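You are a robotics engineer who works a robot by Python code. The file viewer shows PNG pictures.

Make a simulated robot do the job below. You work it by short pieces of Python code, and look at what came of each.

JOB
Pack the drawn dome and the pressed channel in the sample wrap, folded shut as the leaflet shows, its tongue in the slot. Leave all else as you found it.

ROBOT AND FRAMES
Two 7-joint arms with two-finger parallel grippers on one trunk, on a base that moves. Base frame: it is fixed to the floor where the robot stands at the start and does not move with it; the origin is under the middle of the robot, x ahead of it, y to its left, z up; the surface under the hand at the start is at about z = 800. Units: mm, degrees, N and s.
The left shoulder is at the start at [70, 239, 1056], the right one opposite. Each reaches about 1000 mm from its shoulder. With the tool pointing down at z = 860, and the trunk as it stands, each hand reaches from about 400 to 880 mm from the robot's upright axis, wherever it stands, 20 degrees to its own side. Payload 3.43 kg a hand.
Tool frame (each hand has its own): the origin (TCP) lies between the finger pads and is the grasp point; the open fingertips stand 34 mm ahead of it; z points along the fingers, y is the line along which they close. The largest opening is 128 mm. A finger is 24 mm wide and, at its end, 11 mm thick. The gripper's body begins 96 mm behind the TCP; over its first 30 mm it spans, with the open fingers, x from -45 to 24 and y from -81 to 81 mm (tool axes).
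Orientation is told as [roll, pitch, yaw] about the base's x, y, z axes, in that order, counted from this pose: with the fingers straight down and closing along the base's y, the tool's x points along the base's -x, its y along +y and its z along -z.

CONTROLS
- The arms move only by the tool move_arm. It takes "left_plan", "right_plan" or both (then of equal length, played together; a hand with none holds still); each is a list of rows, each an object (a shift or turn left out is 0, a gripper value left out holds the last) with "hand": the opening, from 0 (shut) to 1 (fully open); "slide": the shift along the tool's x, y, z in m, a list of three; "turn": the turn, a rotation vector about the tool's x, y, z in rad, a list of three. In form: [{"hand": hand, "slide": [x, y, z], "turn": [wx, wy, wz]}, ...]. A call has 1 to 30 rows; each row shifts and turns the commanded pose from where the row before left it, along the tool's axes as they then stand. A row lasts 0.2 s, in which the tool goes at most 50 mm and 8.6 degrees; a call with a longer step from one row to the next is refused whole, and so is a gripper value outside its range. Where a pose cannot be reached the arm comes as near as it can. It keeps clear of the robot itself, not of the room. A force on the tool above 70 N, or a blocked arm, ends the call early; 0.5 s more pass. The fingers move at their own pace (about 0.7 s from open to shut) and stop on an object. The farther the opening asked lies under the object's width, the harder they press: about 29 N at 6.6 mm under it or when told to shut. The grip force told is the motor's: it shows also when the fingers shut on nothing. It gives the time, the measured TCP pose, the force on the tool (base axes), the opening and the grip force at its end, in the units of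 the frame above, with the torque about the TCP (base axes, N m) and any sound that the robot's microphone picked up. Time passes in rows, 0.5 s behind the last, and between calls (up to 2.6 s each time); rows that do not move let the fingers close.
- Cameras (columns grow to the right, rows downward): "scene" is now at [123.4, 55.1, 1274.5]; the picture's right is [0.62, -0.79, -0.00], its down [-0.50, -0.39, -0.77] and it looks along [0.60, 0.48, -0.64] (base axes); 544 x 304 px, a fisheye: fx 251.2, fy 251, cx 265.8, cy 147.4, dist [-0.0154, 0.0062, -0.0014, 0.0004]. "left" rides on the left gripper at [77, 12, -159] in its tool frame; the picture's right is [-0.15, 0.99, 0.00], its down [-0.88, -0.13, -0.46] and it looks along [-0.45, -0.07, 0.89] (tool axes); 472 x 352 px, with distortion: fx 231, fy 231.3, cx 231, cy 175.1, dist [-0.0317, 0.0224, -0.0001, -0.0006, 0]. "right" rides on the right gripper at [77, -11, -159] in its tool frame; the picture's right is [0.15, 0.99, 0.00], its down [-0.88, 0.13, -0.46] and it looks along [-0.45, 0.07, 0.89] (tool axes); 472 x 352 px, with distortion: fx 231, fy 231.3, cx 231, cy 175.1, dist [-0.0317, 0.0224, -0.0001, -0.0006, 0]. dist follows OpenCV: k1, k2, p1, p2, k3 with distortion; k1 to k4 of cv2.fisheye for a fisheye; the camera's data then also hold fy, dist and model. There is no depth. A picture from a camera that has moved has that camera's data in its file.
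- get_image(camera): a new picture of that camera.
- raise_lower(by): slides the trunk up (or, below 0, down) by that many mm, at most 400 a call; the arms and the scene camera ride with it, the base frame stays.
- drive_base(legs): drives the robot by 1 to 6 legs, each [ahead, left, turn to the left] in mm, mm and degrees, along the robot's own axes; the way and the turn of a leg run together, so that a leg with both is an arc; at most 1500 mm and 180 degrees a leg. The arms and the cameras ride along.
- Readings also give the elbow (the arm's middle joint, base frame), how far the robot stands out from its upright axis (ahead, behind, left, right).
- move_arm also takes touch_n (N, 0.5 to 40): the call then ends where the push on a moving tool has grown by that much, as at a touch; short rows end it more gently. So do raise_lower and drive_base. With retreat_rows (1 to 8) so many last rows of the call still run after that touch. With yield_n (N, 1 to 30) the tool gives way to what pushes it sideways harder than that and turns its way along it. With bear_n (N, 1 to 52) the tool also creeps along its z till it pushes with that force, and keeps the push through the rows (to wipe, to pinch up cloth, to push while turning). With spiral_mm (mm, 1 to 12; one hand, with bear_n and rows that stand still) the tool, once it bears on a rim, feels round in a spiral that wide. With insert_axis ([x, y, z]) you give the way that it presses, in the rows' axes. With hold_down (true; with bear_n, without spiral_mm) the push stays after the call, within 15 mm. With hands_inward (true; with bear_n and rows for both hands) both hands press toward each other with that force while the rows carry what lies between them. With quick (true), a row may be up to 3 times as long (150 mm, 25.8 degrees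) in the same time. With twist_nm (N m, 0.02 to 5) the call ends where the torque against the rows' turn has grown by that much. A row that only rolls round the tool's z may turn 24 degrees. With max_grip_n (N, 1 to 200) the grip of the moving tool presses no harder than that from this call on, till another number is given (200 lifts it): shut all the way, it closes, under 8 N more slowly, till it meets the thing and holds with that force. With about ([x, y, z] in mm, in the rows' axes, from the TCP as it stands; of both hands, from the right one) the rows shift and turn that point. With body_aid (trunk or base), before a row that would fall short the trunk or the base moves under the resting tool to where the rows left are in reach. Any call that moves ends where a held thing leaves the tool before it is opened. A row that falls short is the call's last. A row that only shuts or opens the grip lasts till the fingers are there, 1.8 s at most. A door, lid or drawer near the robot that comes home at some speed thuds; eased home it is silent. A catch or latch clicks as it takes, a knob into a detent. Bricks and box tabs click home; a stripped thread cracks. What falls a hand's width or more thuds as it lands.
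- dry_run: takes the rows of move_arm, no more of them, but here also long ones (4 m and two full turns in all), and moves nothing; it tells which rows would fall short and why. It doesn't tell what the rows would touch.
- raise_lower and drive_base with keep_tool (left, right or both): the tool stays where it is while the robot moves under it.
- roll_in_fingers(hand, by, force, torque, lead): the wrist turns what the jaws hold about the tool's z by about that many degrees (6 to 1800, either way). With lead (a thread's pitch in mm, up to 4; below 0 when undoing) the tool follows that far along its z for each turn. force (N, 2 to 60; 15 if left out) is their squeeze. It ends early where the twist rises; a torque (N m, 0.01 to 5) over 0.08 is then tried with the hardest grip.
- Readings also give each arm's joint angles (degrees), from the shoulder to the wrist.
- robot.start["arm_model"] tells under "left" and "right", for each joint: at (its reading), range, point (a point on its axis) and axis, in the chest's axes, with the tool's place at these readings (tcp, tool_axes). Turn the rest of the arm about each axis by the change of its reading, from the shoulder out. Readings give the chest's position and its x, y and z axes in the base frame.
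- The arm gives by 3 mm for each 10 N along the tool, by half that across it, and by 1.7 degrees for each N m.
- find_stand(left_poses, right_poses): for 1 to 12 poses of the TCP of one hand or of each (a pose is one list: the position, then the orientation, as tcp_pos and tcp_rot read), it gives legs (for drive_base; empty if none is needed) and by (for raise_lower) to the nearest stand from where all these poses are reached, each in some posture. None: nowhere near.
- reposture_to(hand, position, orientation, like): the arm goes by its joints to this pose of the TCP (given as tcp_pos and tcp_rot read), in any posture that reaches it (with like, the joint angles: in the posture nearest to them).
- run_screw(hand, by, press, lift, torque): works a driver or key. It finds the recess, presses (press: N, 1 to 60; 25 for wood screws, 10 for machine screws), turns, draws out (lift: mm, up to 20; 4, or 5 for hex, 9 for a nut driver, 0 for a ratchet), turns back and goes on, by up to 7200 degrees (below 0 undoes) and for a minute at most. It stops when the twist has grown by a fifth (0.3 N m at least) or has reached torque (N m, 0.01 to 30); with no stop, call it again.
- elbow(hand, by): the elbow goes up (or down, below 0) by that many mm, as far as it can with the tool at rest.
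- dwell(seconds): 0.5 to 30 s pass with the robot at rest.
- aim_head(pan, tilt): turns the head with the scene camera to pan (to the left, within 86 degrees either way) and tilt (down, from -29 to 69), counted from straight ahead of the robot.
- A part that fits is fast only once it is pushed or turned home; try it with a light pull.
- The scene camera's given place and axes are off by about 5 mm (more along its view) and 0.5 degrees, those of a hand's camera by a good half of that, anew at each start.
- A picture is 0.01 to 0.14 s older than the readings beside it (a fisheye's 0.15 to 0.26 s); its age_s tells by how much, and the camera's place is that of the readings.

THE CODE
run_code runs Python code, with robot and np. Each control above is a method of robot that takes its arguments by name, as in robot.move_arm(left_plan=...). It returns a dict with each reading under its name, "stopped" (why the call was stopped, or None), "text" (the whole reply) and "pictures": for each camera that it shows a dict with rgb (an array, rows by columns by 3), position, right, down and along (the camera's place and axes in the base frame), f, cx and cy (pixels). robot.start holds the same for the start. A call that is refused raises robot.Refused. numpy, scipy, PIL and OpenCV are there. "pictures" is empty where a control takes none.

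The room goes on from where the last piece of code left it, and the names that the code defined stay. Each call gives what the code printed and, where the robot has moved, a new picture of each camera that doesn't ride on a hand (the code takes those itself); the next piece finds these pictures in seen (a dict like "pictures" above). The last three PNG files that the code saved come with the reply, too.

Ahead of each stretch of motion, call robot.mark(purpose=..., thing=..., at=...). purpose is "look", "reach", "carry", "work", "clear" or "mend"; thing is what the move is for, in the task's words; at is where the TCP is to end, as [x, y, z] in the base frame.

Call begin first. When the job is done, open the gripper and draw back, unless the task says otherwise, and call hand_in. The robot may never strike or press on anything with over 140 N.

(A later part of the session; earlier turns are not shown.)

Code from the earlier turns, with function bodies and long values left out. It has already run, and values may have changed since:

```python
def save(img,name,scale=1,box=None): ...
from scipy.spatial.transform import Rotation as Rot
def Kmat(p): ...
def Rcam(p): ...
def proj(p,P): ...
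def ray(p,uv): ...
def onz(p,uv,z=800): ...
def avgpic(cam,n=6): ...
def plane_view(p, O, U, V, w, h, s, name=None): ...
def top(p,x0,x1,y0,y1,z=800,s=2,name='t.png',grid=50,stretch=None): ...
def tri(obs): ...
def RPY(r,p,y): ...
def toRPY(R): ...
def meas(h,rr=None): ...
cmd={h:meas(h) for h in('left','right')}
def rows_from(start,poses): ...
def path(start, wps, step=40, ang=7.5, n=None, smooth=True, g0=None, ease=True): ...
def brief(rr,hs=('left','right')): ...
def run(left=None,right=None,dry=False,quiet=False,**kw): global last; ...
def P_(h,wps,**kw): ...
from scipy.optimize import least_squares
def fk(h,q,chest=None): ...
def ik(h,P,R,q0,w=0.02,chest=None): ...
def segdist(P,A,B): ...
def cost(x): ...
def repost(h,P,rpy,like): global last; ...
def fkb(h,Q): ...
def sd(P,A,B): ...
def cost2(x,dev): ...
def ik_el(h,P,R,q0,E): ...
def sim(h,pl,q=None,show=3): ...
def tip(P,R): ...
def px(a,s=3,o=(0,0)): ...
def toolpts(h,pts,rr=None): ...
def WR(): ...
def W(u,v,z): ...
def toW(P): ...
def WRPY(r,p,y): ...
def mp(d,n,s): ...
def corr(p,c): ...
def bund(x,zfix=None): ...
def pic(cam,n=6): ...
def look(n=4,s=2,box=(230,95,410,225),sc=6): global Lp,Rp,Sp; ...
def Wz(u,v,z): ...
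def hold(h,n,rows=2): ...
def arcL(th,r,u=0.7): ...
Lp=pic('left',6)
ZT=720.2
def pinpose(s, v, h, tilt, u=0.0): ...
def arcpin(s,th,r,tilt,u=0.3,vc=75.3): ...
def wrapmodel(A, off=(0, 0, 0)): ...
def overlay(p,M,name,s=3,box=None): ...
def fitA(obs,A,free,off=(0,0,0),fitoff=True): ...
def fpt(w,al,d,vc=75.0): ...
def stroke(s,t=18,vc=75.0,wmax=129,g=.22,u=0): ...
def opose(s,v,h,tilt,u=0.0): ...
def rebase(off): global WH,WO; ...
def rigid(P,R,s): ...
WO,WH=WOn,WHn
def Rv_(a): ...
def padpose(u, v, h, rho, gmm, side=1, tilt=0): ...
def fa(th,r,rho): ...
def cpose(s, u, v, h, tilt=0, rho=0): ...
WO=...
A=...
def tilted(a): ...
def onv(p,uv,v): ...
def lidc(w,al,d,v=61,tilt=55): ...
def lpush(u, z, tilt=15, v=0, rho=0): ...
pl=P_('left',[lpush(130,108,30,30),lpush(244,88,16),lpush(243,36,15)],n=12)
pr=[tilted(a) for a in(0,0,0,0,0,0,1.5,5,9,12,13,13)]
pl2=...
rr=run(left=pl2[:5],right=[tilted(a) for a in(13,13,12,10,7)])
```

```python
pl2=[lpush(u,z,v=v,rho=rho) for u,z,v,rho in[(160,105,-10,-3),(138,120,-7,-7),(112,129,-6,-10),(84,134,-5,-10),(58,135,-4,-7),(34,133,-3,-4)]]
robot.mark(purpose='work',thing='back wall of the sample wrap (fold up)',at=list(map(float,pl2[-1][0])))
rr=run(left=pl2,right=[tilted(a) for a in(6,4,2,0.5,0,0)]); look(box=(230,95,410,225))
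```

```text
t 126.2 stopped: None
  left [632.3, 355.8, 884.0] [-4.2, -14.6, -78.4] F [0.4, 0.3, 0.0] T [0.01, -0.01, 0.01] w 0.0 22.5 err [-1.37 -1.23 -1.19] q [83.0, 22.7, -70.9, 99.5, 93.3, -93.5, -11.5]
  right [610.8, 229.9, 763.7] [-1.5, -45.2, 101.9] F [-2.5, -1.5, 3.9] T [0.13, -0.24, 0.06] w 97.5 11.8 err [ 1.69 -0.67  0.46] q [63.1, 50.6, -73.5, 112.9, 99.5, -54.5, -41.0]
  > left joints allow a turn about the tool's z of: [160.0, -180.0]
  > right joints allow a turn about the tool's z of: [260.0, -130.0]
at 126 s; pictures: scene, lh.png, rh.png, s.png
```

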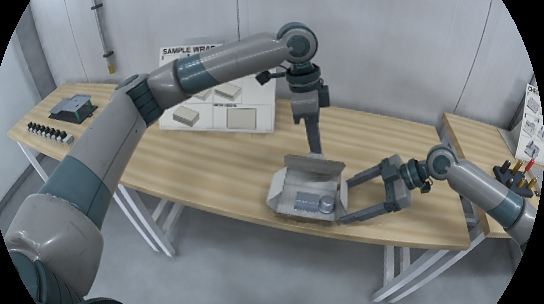

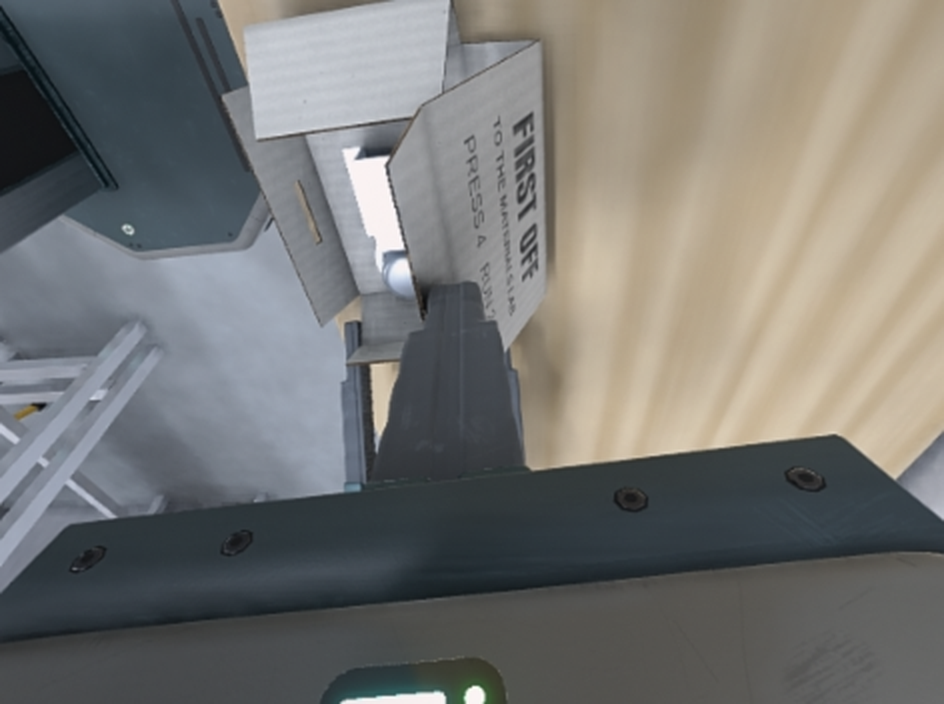

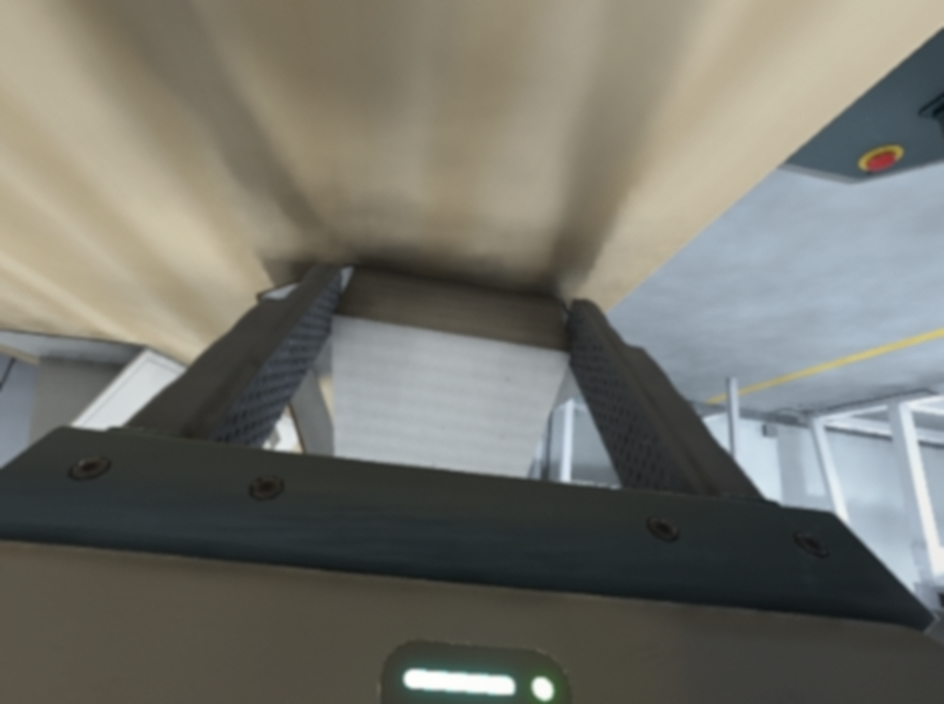

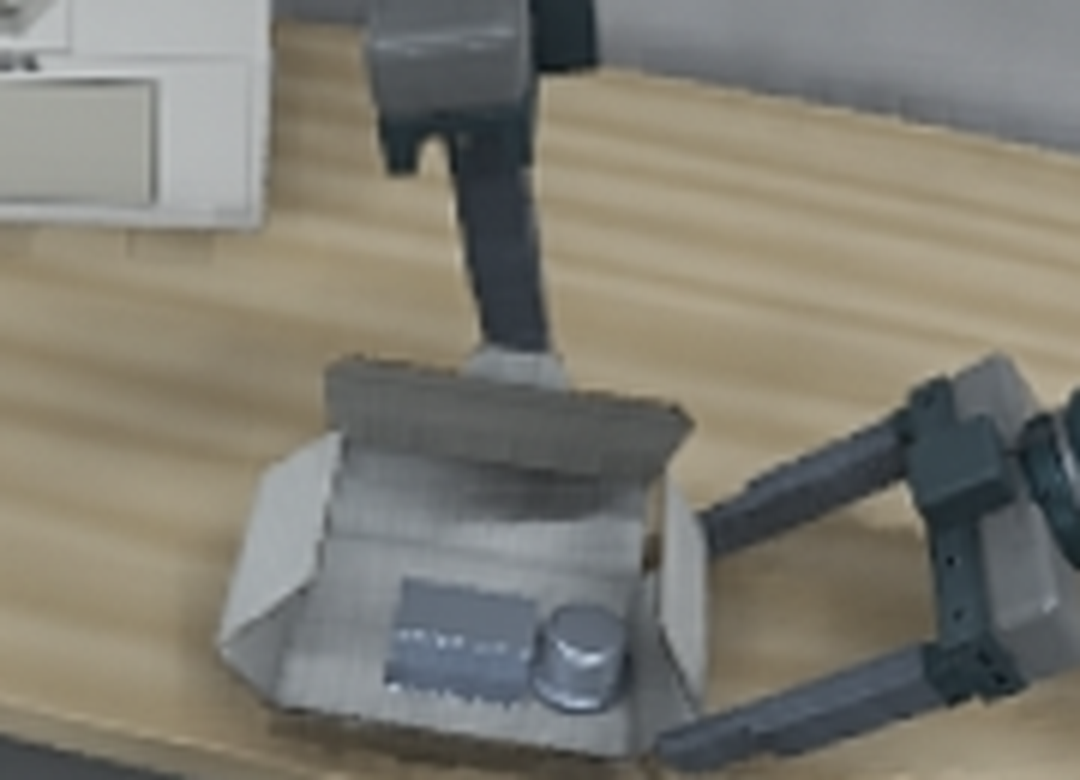

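```python
A.update(back=35,lid=80,lip=0,tongue=-70)
A,off=fitA([(Lp,2,(0,0),[('back',2,541,40),('back',1,462,43),('lip',1,421,105),('lip',2,386,166),('fL',3,256,140),('fL',2,418,116) if 0 else ('wL',3,244,29),('front',2,221,95),('front',3,321,326),('fR',3,345,364)]),(Sp,6,(230,95),[('lip',2,352,357),('lip',3,677,406),('lip',1,324,372),('lip',0,695,428),('wL',3,217,645),('fL',2,341,433),('fR',2,668,475),('tongue',2,488,345),('tongue',3,553,355)]),(Rp,2,(0,0),[('back',3,257,295)])],A,['back','lid','lip','tongue','wL','fL','wR','fR','front'])
rebase(off); off=np.zeros(3); M=wrapmodel(A); print(toW([M[k][2] for k in('back','lid','lip','tongue','fL','fR')]),toW(toolpts('left',[[0,-11,34]])))
overlay(Lp,M,'lh.png',3)
```

```text
fit {'wL': 53.9, 'fL': 73.0, 'wR': 53.6, 'fR': 67.5, 'front': 60.4, 'back': 29.6, 'lid': 89.4, 'lip': 0.6, 'tongue': -95.0} [-0.13 -1.92 -0.34] rms 0.55
WO [588.48 340.78 721.67] WH 10.192756382140184
[[ 89.65  76.    22.13]
 [ 38.94  76.   113.61]
 [ 26.79  64.   135.  ]
 [ 39.43  13.8  140.79]
 [ 41.2   64.78  82.32]
 [ 41.2  -70.01  85.59]] [[ 32.53  -1.65 130.3 ]]
at 126 s; pictures: lh.png
```

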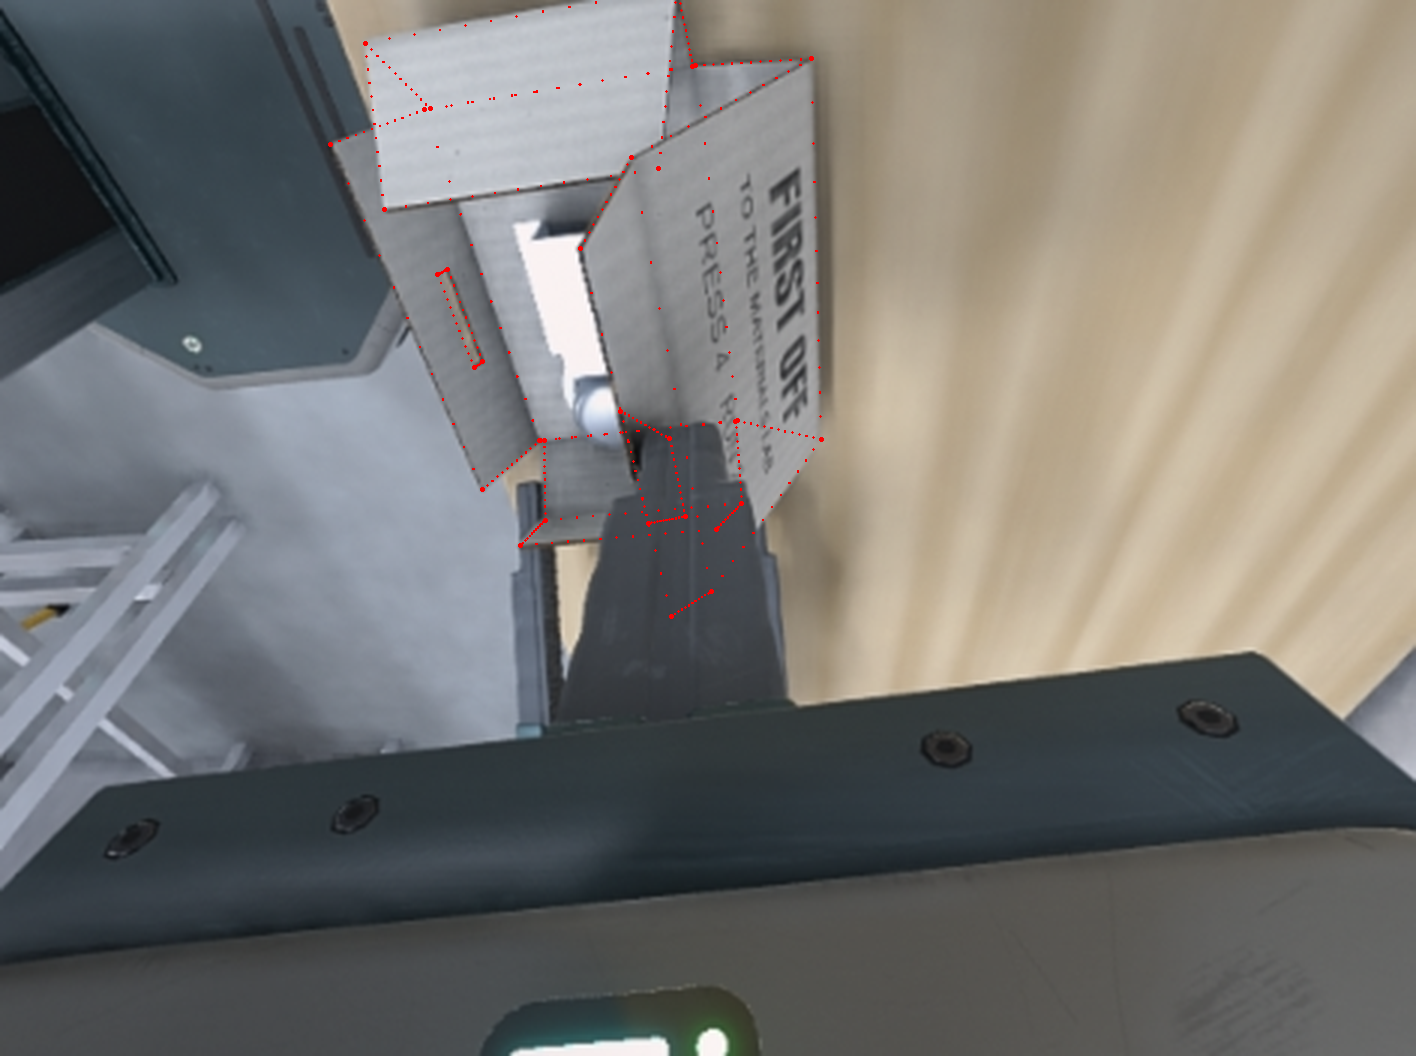

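```python
def lidpt(w,al,d,o=0):
    w,a=np.radians([w,al]); return (50.7+44.8*np.cos(w)+d*np.cos(a)+o*np.sin(a),1.5+44.8*np.sin(w)+d*np.sin(a)-o*np.cos(a))
pl2=[lpush(*lidpt(w,a,d,o),v=-1,rho=0 if a>125 else -2) for w,a,d,o in[(39,120,122,3),(50,125,122,3),(61,134,121.5,3),(72,144,121,3),(81,154,120.5,3.3),(88,163,120,3.5),(90,167,120,3.7)]]
robot.mark(purpose='work',thing='back wall and lid of the sample wrap (fold over)',at=list(map(float,pl2[-1][0])))
rr=run(left=pl2,dry=True)
if 'every row' in rr['text']:
    rr=run(left=pl2+[pl2[-1]]); brief(rr,['right']); look(box=(230,125,410,255))
```

```text
every row is in reach
t 128.2 stopped: None
  left [531.3, 338.0, 831.6] [0.1, -14.8, -79.8] F [2.5, 0.1, 2.1] T [0.02, -0.09, -0.01] w 0.0 22.8 err [-2.27 -0.83  1.66] q [78.2, 26.1, -74.8, 122.2, 84.4, -89.1, 5.2]
  > left joints allow a turn about the tool's z of: [170.0, -170.0]
t 128.2 stopped: None
  right [609.2, 230.6, 760.5] [-0.8, -44.9, 101.6] F [-3.1, -1.5, -1.8] T [0.02, -0.19, 0.28] w 97.9 13.1 err [ 0.09  0.03 -2.74] q [63.1, 50.2, -73.7, 112.5, 99.7, -55.0, -41.3]
  > left joints allow a turn about the tool's z of: [170.0, -170.0]
at 128 s; pictures: scene, lh.png, rh.png, s.png
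```

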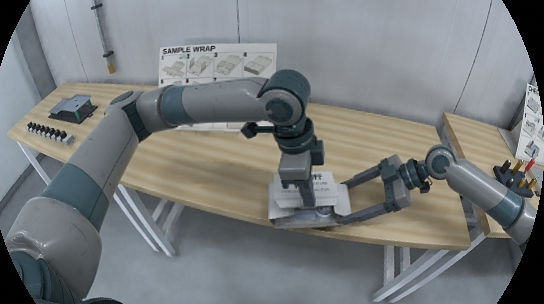

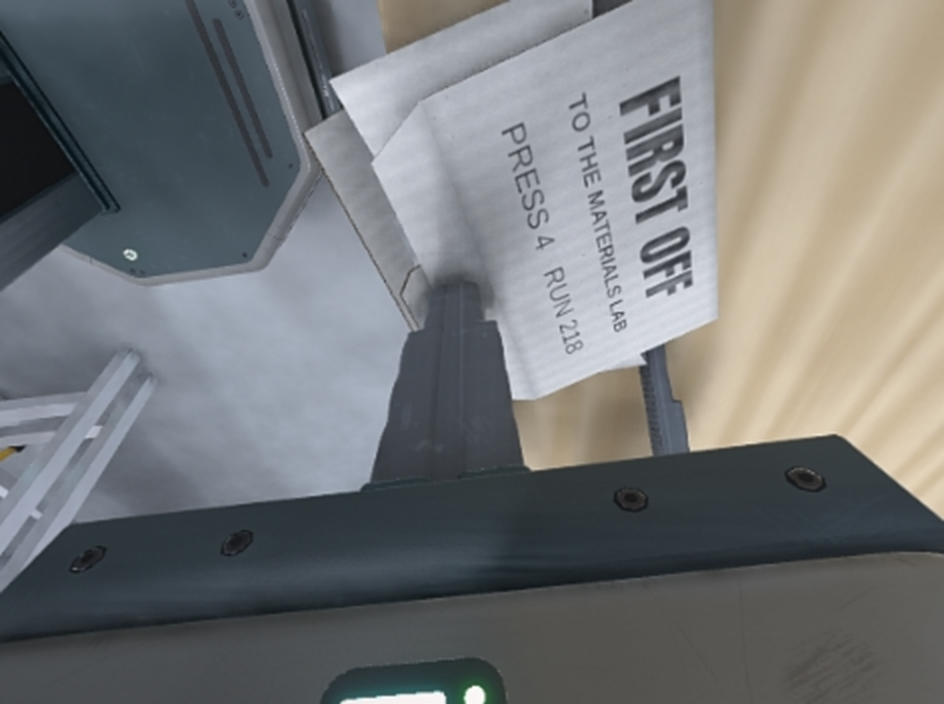

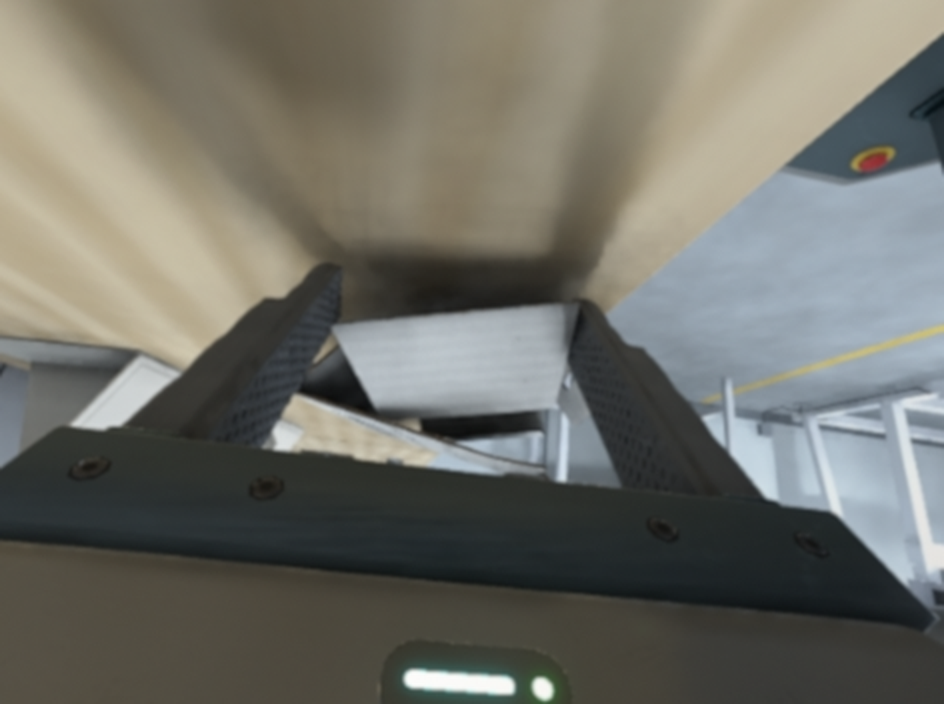

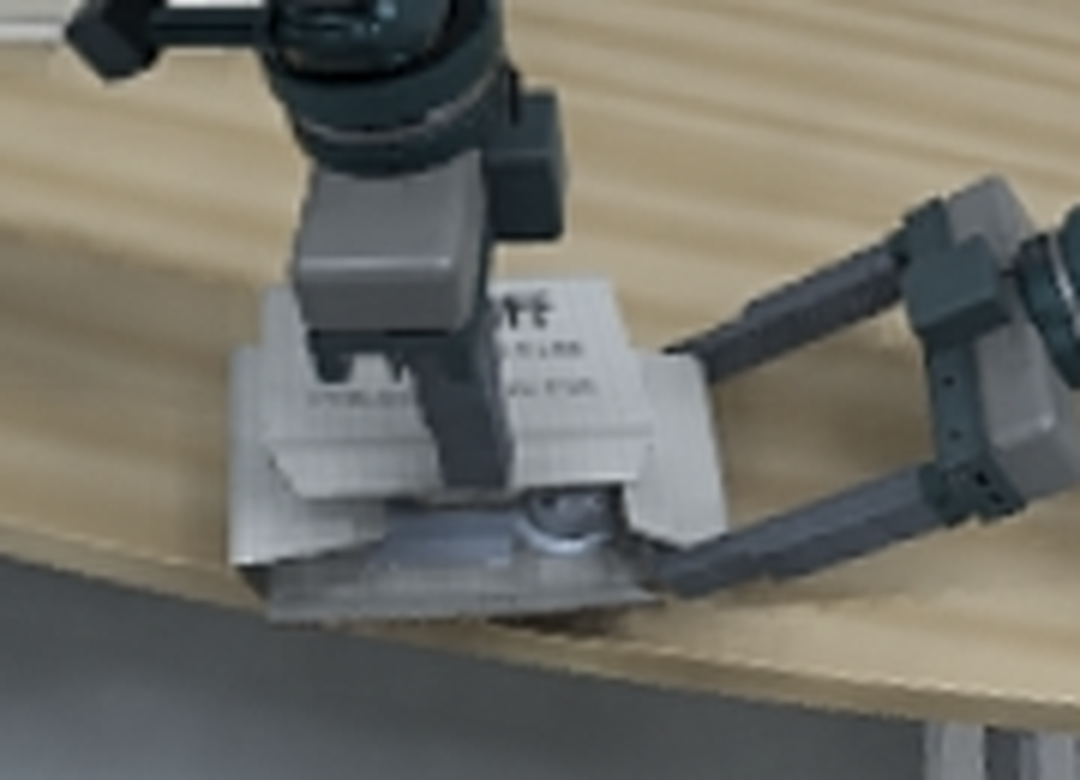

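```python
A.update(back=60,lid=95,lip=10,tongue=-50,fL=110,fR=110)
A,off=fitA([(Lp,2,(0,0),[('back',3,718,319),('lip',1,420,101),('lip',2,371,163),('lip',0,534,400),('wL',3,329,78),('front',2,303,134),('tongue',2,399,293)]),(Sp,6,(230,125),[('lip',2,300,498),('lip',3,640,483),('lip',1,266,440),('lip',0,655,428),('wL',3,230,567),('wL',2,234,348),('wR',3,727,540),('wR',2,697,357),('back',2,265,286),('back',3,609,278),('front',2,268,622),('front',3,668,598)]),(Rp,2,(0,0),[('wR',2,333,324),('wR',3,580,302),('fR',2,376,412),('fR',3,557,408)])],A,['back','lid','lip','tongue','wL','fL','wR','fR','front'],off=(-20,0,12))
WOo,WHo=WO.copy(),WH
M=wrapmodel(A,off); print(toW([M[k][2] for k in('back','lid','lip','tongue','fL','fR')]),toW(M['base']),toW(toolpts('left',[[0,-11,34]])))
overlay(Lp,M,'lh.png',2.5);overlay(Rp,M,'rh.png',2.5);overlay(Sp,M,'s.png',8,(250,150,380,250))
```

```text
fit {'wL': 69.1, 'fL': -5887.6, 'wR': 32.8, 'fR': 117.4, 'front': 57.3, 'back': 53.3, 'lid': 106.4, 'lip': 25.9, 'tongue': -24.9} [-22.2    9.28  12.73] rms 3.52
[[ 36.62 100.48  35.92]
 [-59.07  78.87  72.21]
 [-80.3   61.77  69.81]
 [-82.04   9.91  74.4 ]
 [ -9.01 137.89 -11.81]
 [ 31.06 -39.5   52.83]] [[-56.17 -76.31   0.  ]
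 [ 44.   -53.68   0.  ]
 [ 10.51  94.58   0.  ]
 [-89.67  71.95   0.  ]] [[-67.71  -1.31  77.04]]
at 128 s; pictures: lh.png, rh.png, s.png
```

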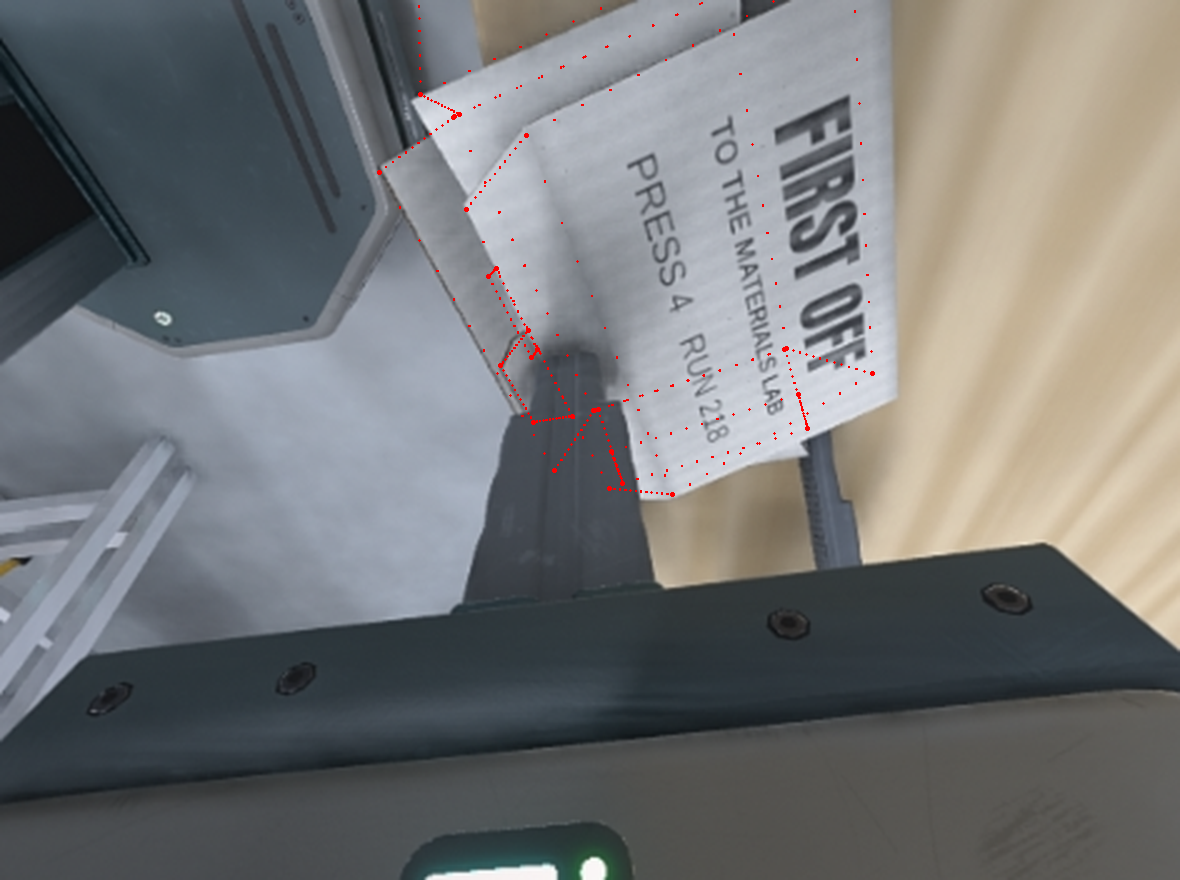

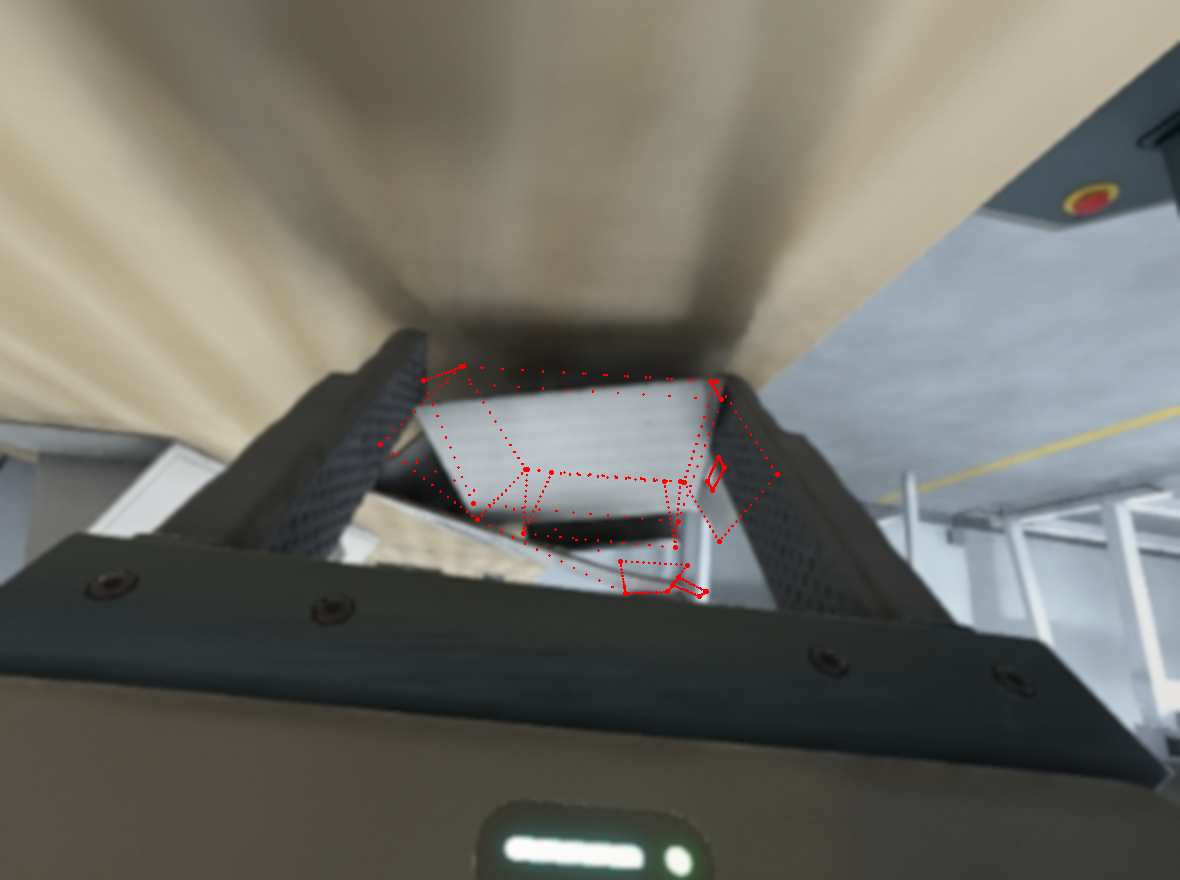

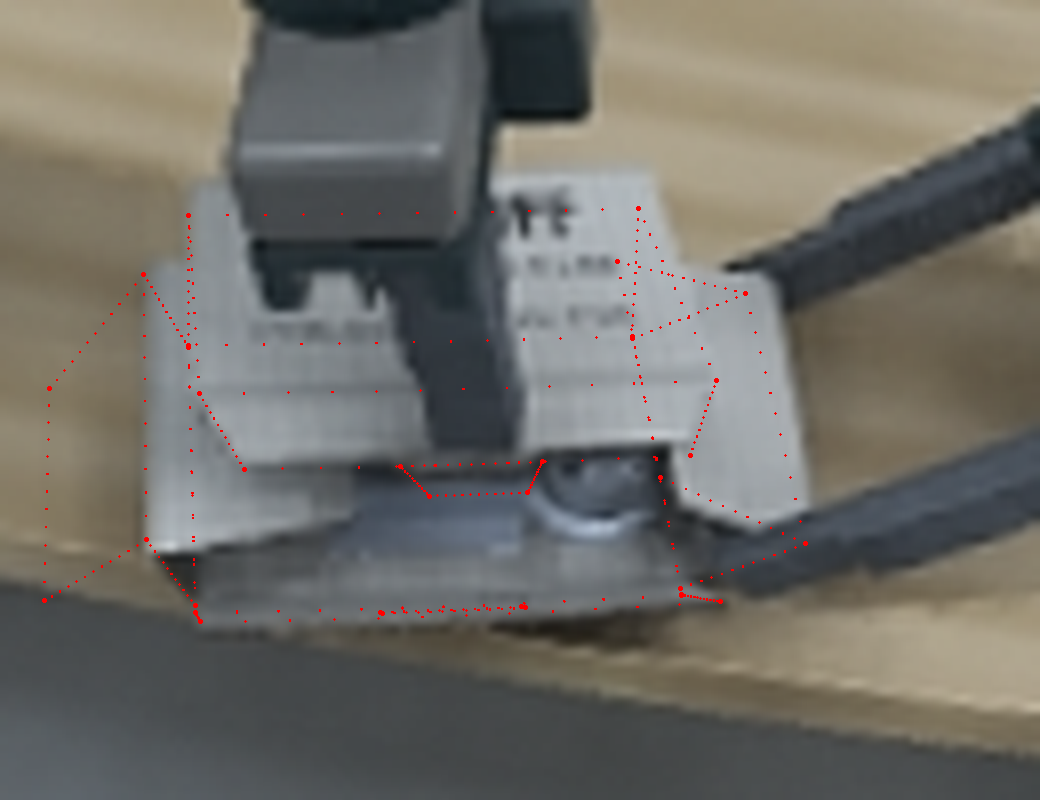

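```python
def wm6(A,x):
    M=wrapmodel(A); Q=WR()@Rot.from_euler('xyz',x[3:6],degrees=True).as_matrix()@WR().T
    return {k:WO+WR()@x[:3]+(v-WO)@Q.T for k,v in M.items()}
def fit6(obs,A,free,x0=np.zeros(6),flat=0.05):
    def f(x):
        B=dict(A);B.update(zip(free,x[6:]));M=wm6(B,x[:6])
        return np.concatenate([(proj(p,[M[l[0]][l[1]] for l in L])-px([l[2:] for l in L],s,o)).ravel() for p,s,o,L in obs]+[x[2:5]*flat,(x[6:]-[A[k] for k in free])*.01])
    s=least_squares(f,np.r_[x0,[A[k] for k in free]]); B=dict(A);B.update(zip(free,s.x[6:].round(1).tolist())); print('fit',B,s.x[:6],'rms',np.sqrt(np.mean(s.fun**2)).round(2)); return B,s.x[:6]
A.update(back=60,lid=95,lip=10,tongue=-50,fL=110,fR=110,wR=50)
A,x6=fit6([(Lp,2,(0,0),[('back',3,718,319),('lip',1,420,101),('lip',2,371,163),('lip',0,534,400),('wL',3,329,78),('front',2,303,134),('tongue',2,399,293),('wR',2,646,365)]),(Sp,6,(230,125),[('lip',2,300,498),('lip',3,640,483),('lip',1,266,440),('lip',0,655,428),('wL',3,230,567),('wL',2,234,348),('wR',3,727,540),('wR',2,697,357),('back',2,265,286),('back',3,609,278),('front',2,268,622),('front',3,668,598),('fL',3,385,538),('fR',3,627,520)]),(Rp,2,(0,0),[('wR',2,333,324),('wR',3,580,302),('fR',2,376,412),('fR',3,557,408)])],A,['back','lid','lip','tongue','wL','fL','wR','fR','front'],np.array([-20,0,3,0,-5,12.]))
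M=wm6(A,x6); print(toW([M[k][2] for k in('back','lid','lip','tongue','fL','fR')]),toW(M['base']),toW(M['wR']))
overlay(Rp,M,'rh.png',2.5);overlay(Sp,M,'s.png',8,(250,150,380,250))
```

```text
fit {'wL': 69.5, 'fL': 110.8, 'wR': 13.9, 'fR': 135.3, 'front': 60.0, 'back': 40.7, 'lid': 119.1, 'lip': 12.1, 'tongue': -26.6} [-20.4    7.86  10.41  -2.87  -8.05  12.53] rms 0.97
[[ 41.18 100.81  47.39]
 [-59.03  80.39  69.36]
 [-80.56  63.5   69.97]
 [-82.24  12.17  78.69]
 [  7.21  47.34  53.53]
 [ 27.1  -46.34  59.96]] [[-54.71 -77.52   6.9 ]
 [ 44.56 -55.46  21.28]
 [ 12.66  92.97  13.74]
 [-86.61  70.9   -0.64]] [[ -52.49  -77.03    7.23]
 [  43.59  -55.67   21.14]
 [  50.71  -95.58   33.23]
 [ -45.37 -116.93   19.31]]
at 128 s; pictures: rh.png, s.png
```

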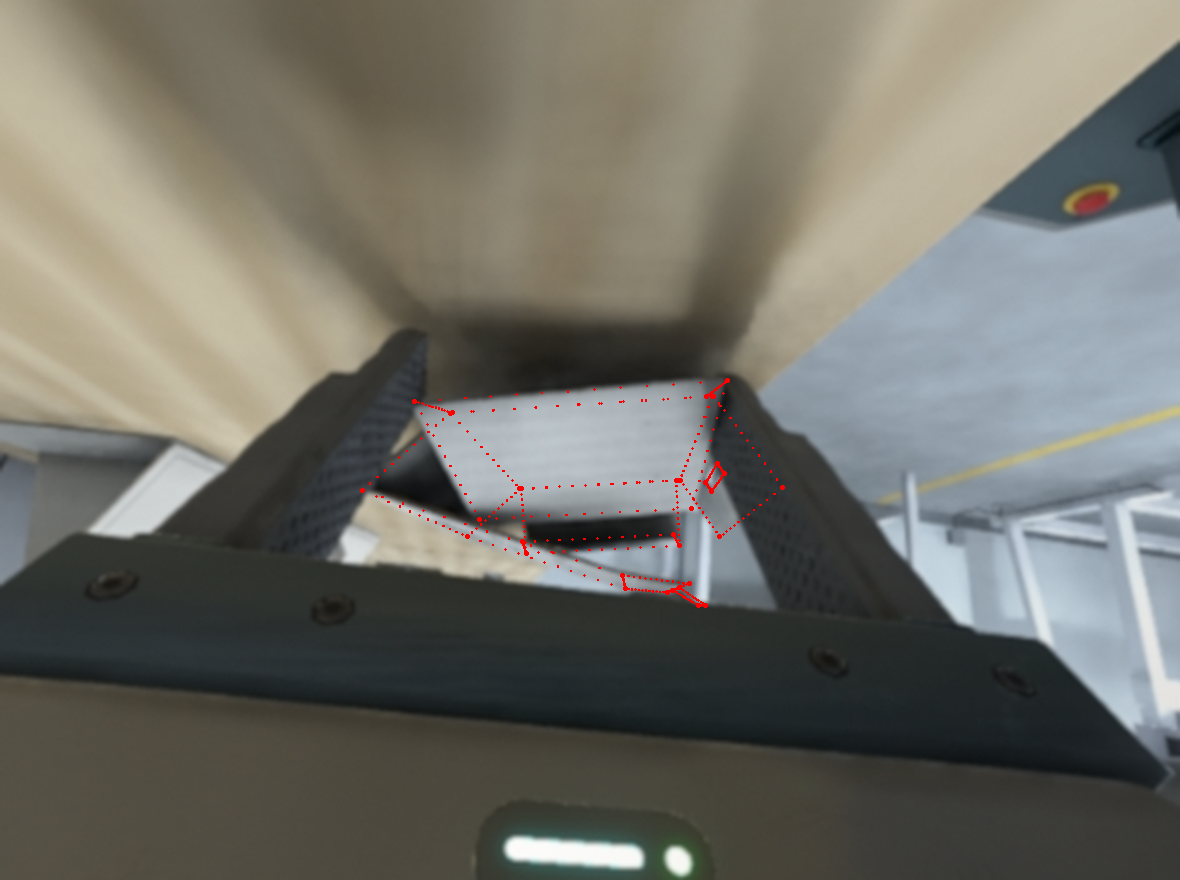

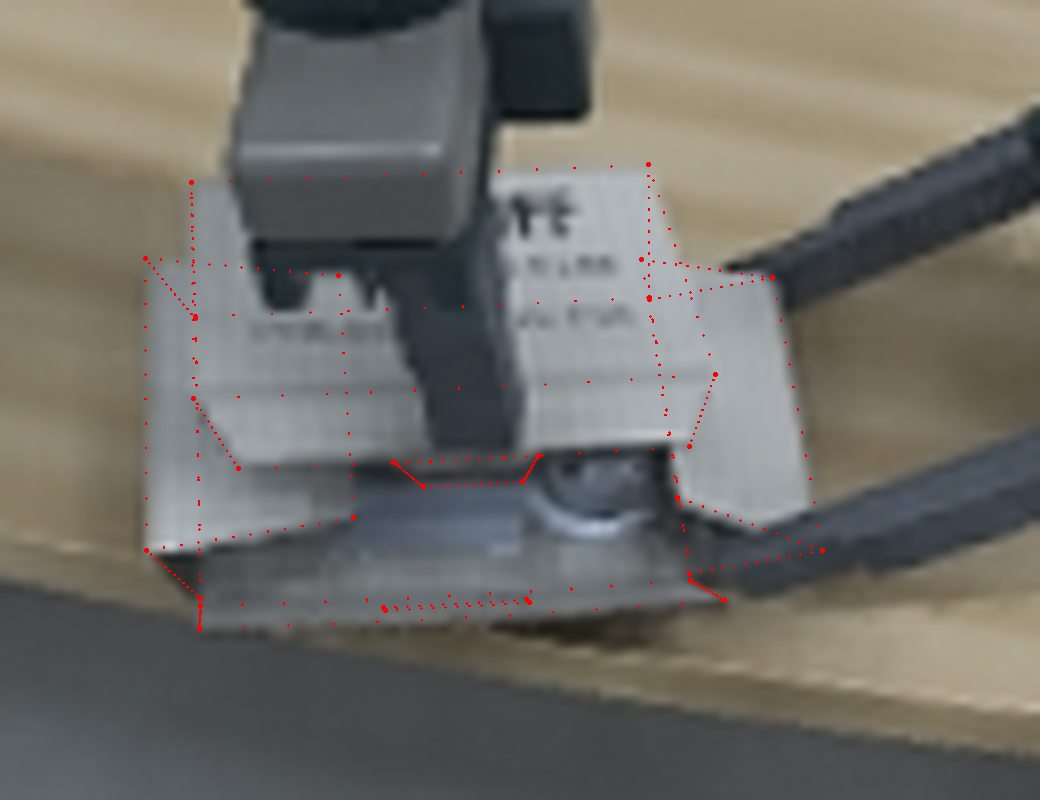

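```python
def boxT(x):
    return WO+WR()@x[:3], WR()@Rot.from_euler('xyz',x[3:6],degrees=True).as_matrix()
xt=np.array([45,0,6.2,0,-6.5,0.])
o0,Q0=boxT(x6); Pr,Rr_=cmd['right']
pr=[];pl=[]
seq=[(0.06,41,160),(.22,41,159),(.45,40,154),(.7,39,146),(.9,37,136),(1,34,125),(1,30,113),(1,25,101),(1,20,89),(1,16,77),(1,13,66)]
for s,w,a in seq:
    o,Q=boxT(x6+(xt-x6)*s); dQ=Q@Q0.T
    pr.append((o+dQ@(Pr-o0),dQ@Rr_,None))
    u,z=lidpt(w,a,122,2); c=toW(o+Q@np.array([u,1.5,z-1.5])); pl.append(lpush(c[0],c[2]+1.5,v=c[1]))
print(toW(cmd['left'][0]),toW(pl[0][0]),toW(pl[-1][0]))
e=pr[-1]; print('right finger corners',toW(e[0]+np.array([[12,60,34],[12,-60,34]])@e[1].T))
pr[-1]=pr[-1][:2]+(.88,)
robot.mark(purpose='mend',thing='sample wrap (slide it back from the bench edge)',at=list(map(float,pr[-1][0])))
rr=run(left=pl,right=pr,dry=True)
```

```text
[-54.39   7.8  108.27] [-44.9   13.01 111.1 ] [187.2   10.3  175.52]
right finger corners [[ -15.19  -94.09    1.79]
 [ 102.2  -118.57   -2.62]]
every row is in reach
at 128 s; pictures: scene
```

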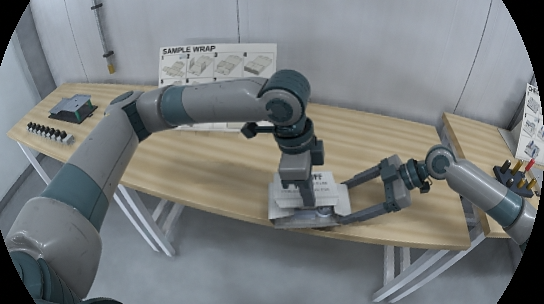

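```python
xt=np.array([45,0,x6[2]-6,x6[3],x6[4],0.])
pr=[];pl=[]
for k,(s,w,a) in enumerate(seq):
    o,Q=boxT(x6+(xt-x6)*s); dQ=Q@Q0.T
    pr.append((o+dQ@(Pr-o0),dQ@Rr_,None))
    u,z=lidpt(w,a,122,2); c=toW(o+Q@np.array([u,-2,z-1.5])); pl.append(lpush(c[0]-5*(1-k/10),c[2]+0+3*s,v=c[1]))
e=pr[-1]; print('right finger corners',toW(e[0]+np.array([[12,60,34],[12,-60,34]])@e[1].T))
pr.append(pr[-1][:2]+(.88,)); pl.append(lpush(200,140,v=0))
rr=run(left=pl,right=pr,dry=True)
if 'every row' in rr['text']:
    rr=run(left=pl,right=pr); look(box=(230,95,410,225))
```

```text
right finger corners [[ -15.71  -93.85    3.04]
 [ 101.58 -119.19    3.04]]
every row is in reach
t 131.4 stopped: None
  left [792.7, 385.4, 893.0] [-0.1, -14.7, -79.9] F [0.1, 0.7, -0.4] T [0.01, -0.02, -0.01] w 0.0 22.9 err [-1.9  -1.38 -0.04] q [87.4, 12.6, -72.4, 63.1, 89.2, -92.5, -38.7]
  right [650.6, 227.1, 755.9] [-0.4, -45.3, 88.7] F [0.4, 0.7, 0.6] T [-0.01, -0.01, 0.0] w 112.7 0.1 err [ 1.55 -0.9  -1.34] q [63.2, 50.9, -74.7, 111.5, 91.8, -48.6, -28.5]
  > left joints allow a turn about the tool's z of: [130.0, -210.0]
  > right joints allow a turn about the tool's z of: [200.0, -140.0]
at 131 s; pictures: scene, lh.png, rh.png, s.png
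```

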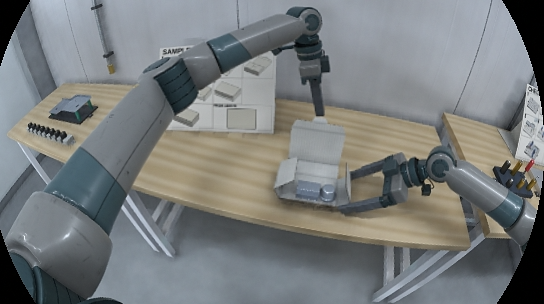

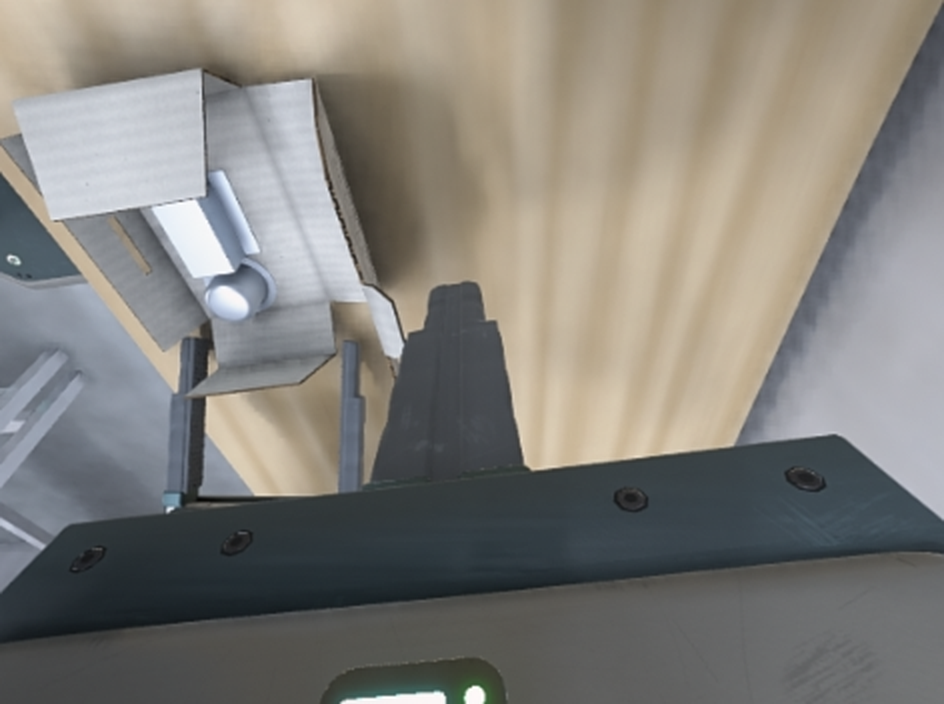

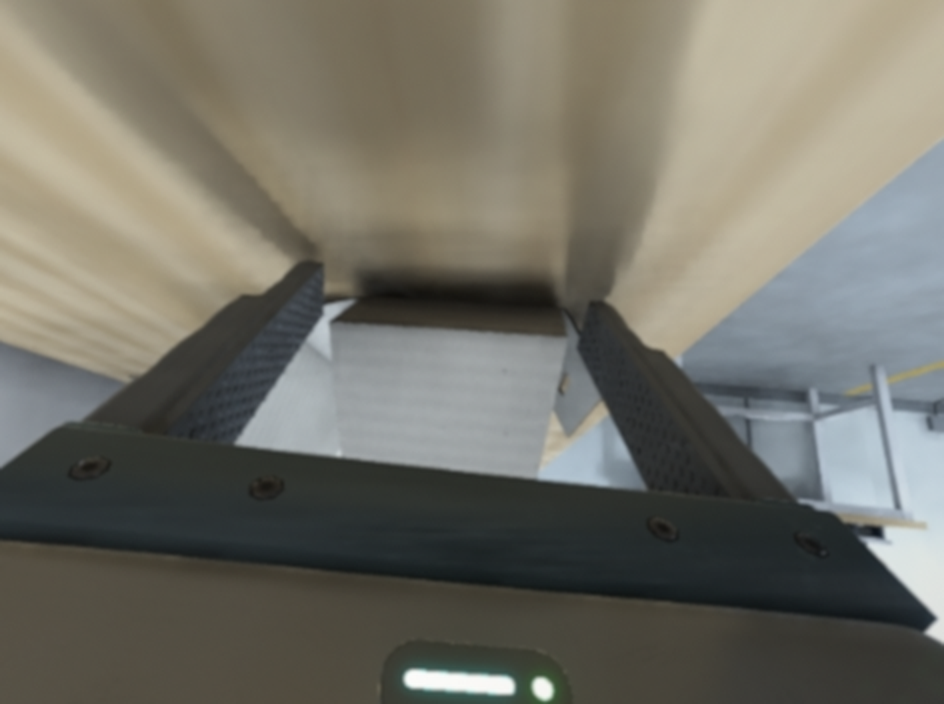

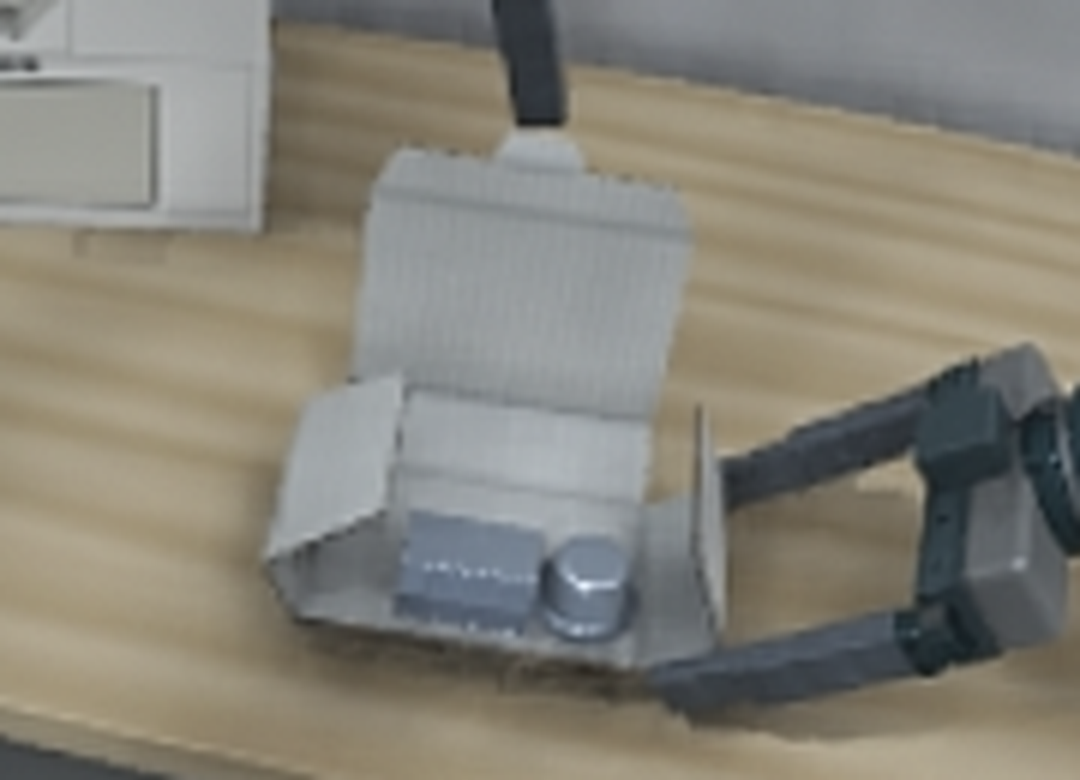

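```python
A.update(back=12,lid=60,lip=0,tongue=-27,fL=75,fR=75,wR=35,wL=60)
A,off=fitA([(Lp,2,(0,0),[('back',2,313,79),('back',1,243,86),('wL',2,201,68),('wL',3,11,102),('fL',3,52,222),('fL',2,207,195),('front',3,166,352),('fR',3,185,396),('fR',2,300,383),('wR',2,335,353),('tongue',2,395,304),('tongue',1,362,284)]),(Sp,6,(230,95),[('lip',2,400,150),('lip',3,673,190),('lip',1,373,188),('lip',0,692,238),('wL',3,263,560),('fL',2,402,375),('fL',3,386,508),('fR',2,698,403),('back',3,650,420),('tongue',2,513,126),('tongue',3,572,133)]),(Rp,2,(0,0),[('wR',2,329,321),('wR',3,568,337),('front',2,568,437)])],A,['back','lid','lip','tongue','wL','fL','wR','fR','front'],off=(45,0,0))
rebase(off); off=np.zeros(3); M=wrapmodel(A); print(toW([M[k][2] for k in('back','lid','lip','tongue','wL','fL','wR','fR','front')]))
print('channel top',toW(onz(Sp,px([(412,512),(543,528),(535,580),(402,562)],6,(230,95)),745)),'dome',toW(onz(Sp,px([(590,558)],6,(230,95)),747)))
print(toW(toolpts('left',[[0,0,34]])),toW(toolpts('right',[[0,0,34]])))
overlay(Lp,M,'lh.png',3)
```

```text
fit {'wL': 67.7, 'fL': 74.0, 'wR': 39.4, 'fR': 75.6, 'front': 63.1, 'back': 17.7, 'lid': 60.5, 'lip': -5.8, 'tongue': -39.8} [46.64 -1.76  0.11] rms 0.72
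WO [634.69 347.31 721.67] WH 10.299332636749423
[[  93.38   76.     13.62]
 [ 114.77   76.    116.01]
 [ 122.21   64.    139.46]
 [ 133.92   13.8   146.95]
 [  49.7    92.05   39.14]
 [  41.2    44.81   76.45]
 [  49.7  -108.69   26.85]
 [  41.2   -83.25   81.41]
 [ -71.43   76.     37.9 ]]
channel top [[  4.67  35.54  23.33]
 [  6.95 -24.13  23.33]
 [-23.22 -22.83  23.33]
 [-24.51  36.1   23.33]] dome [[ -8.   -46.23  25.33]]
[[162.18   0.6  138.44]] [[ -0.75 -97.49  10.32]]
at 131 s; pictures: lh.png
```

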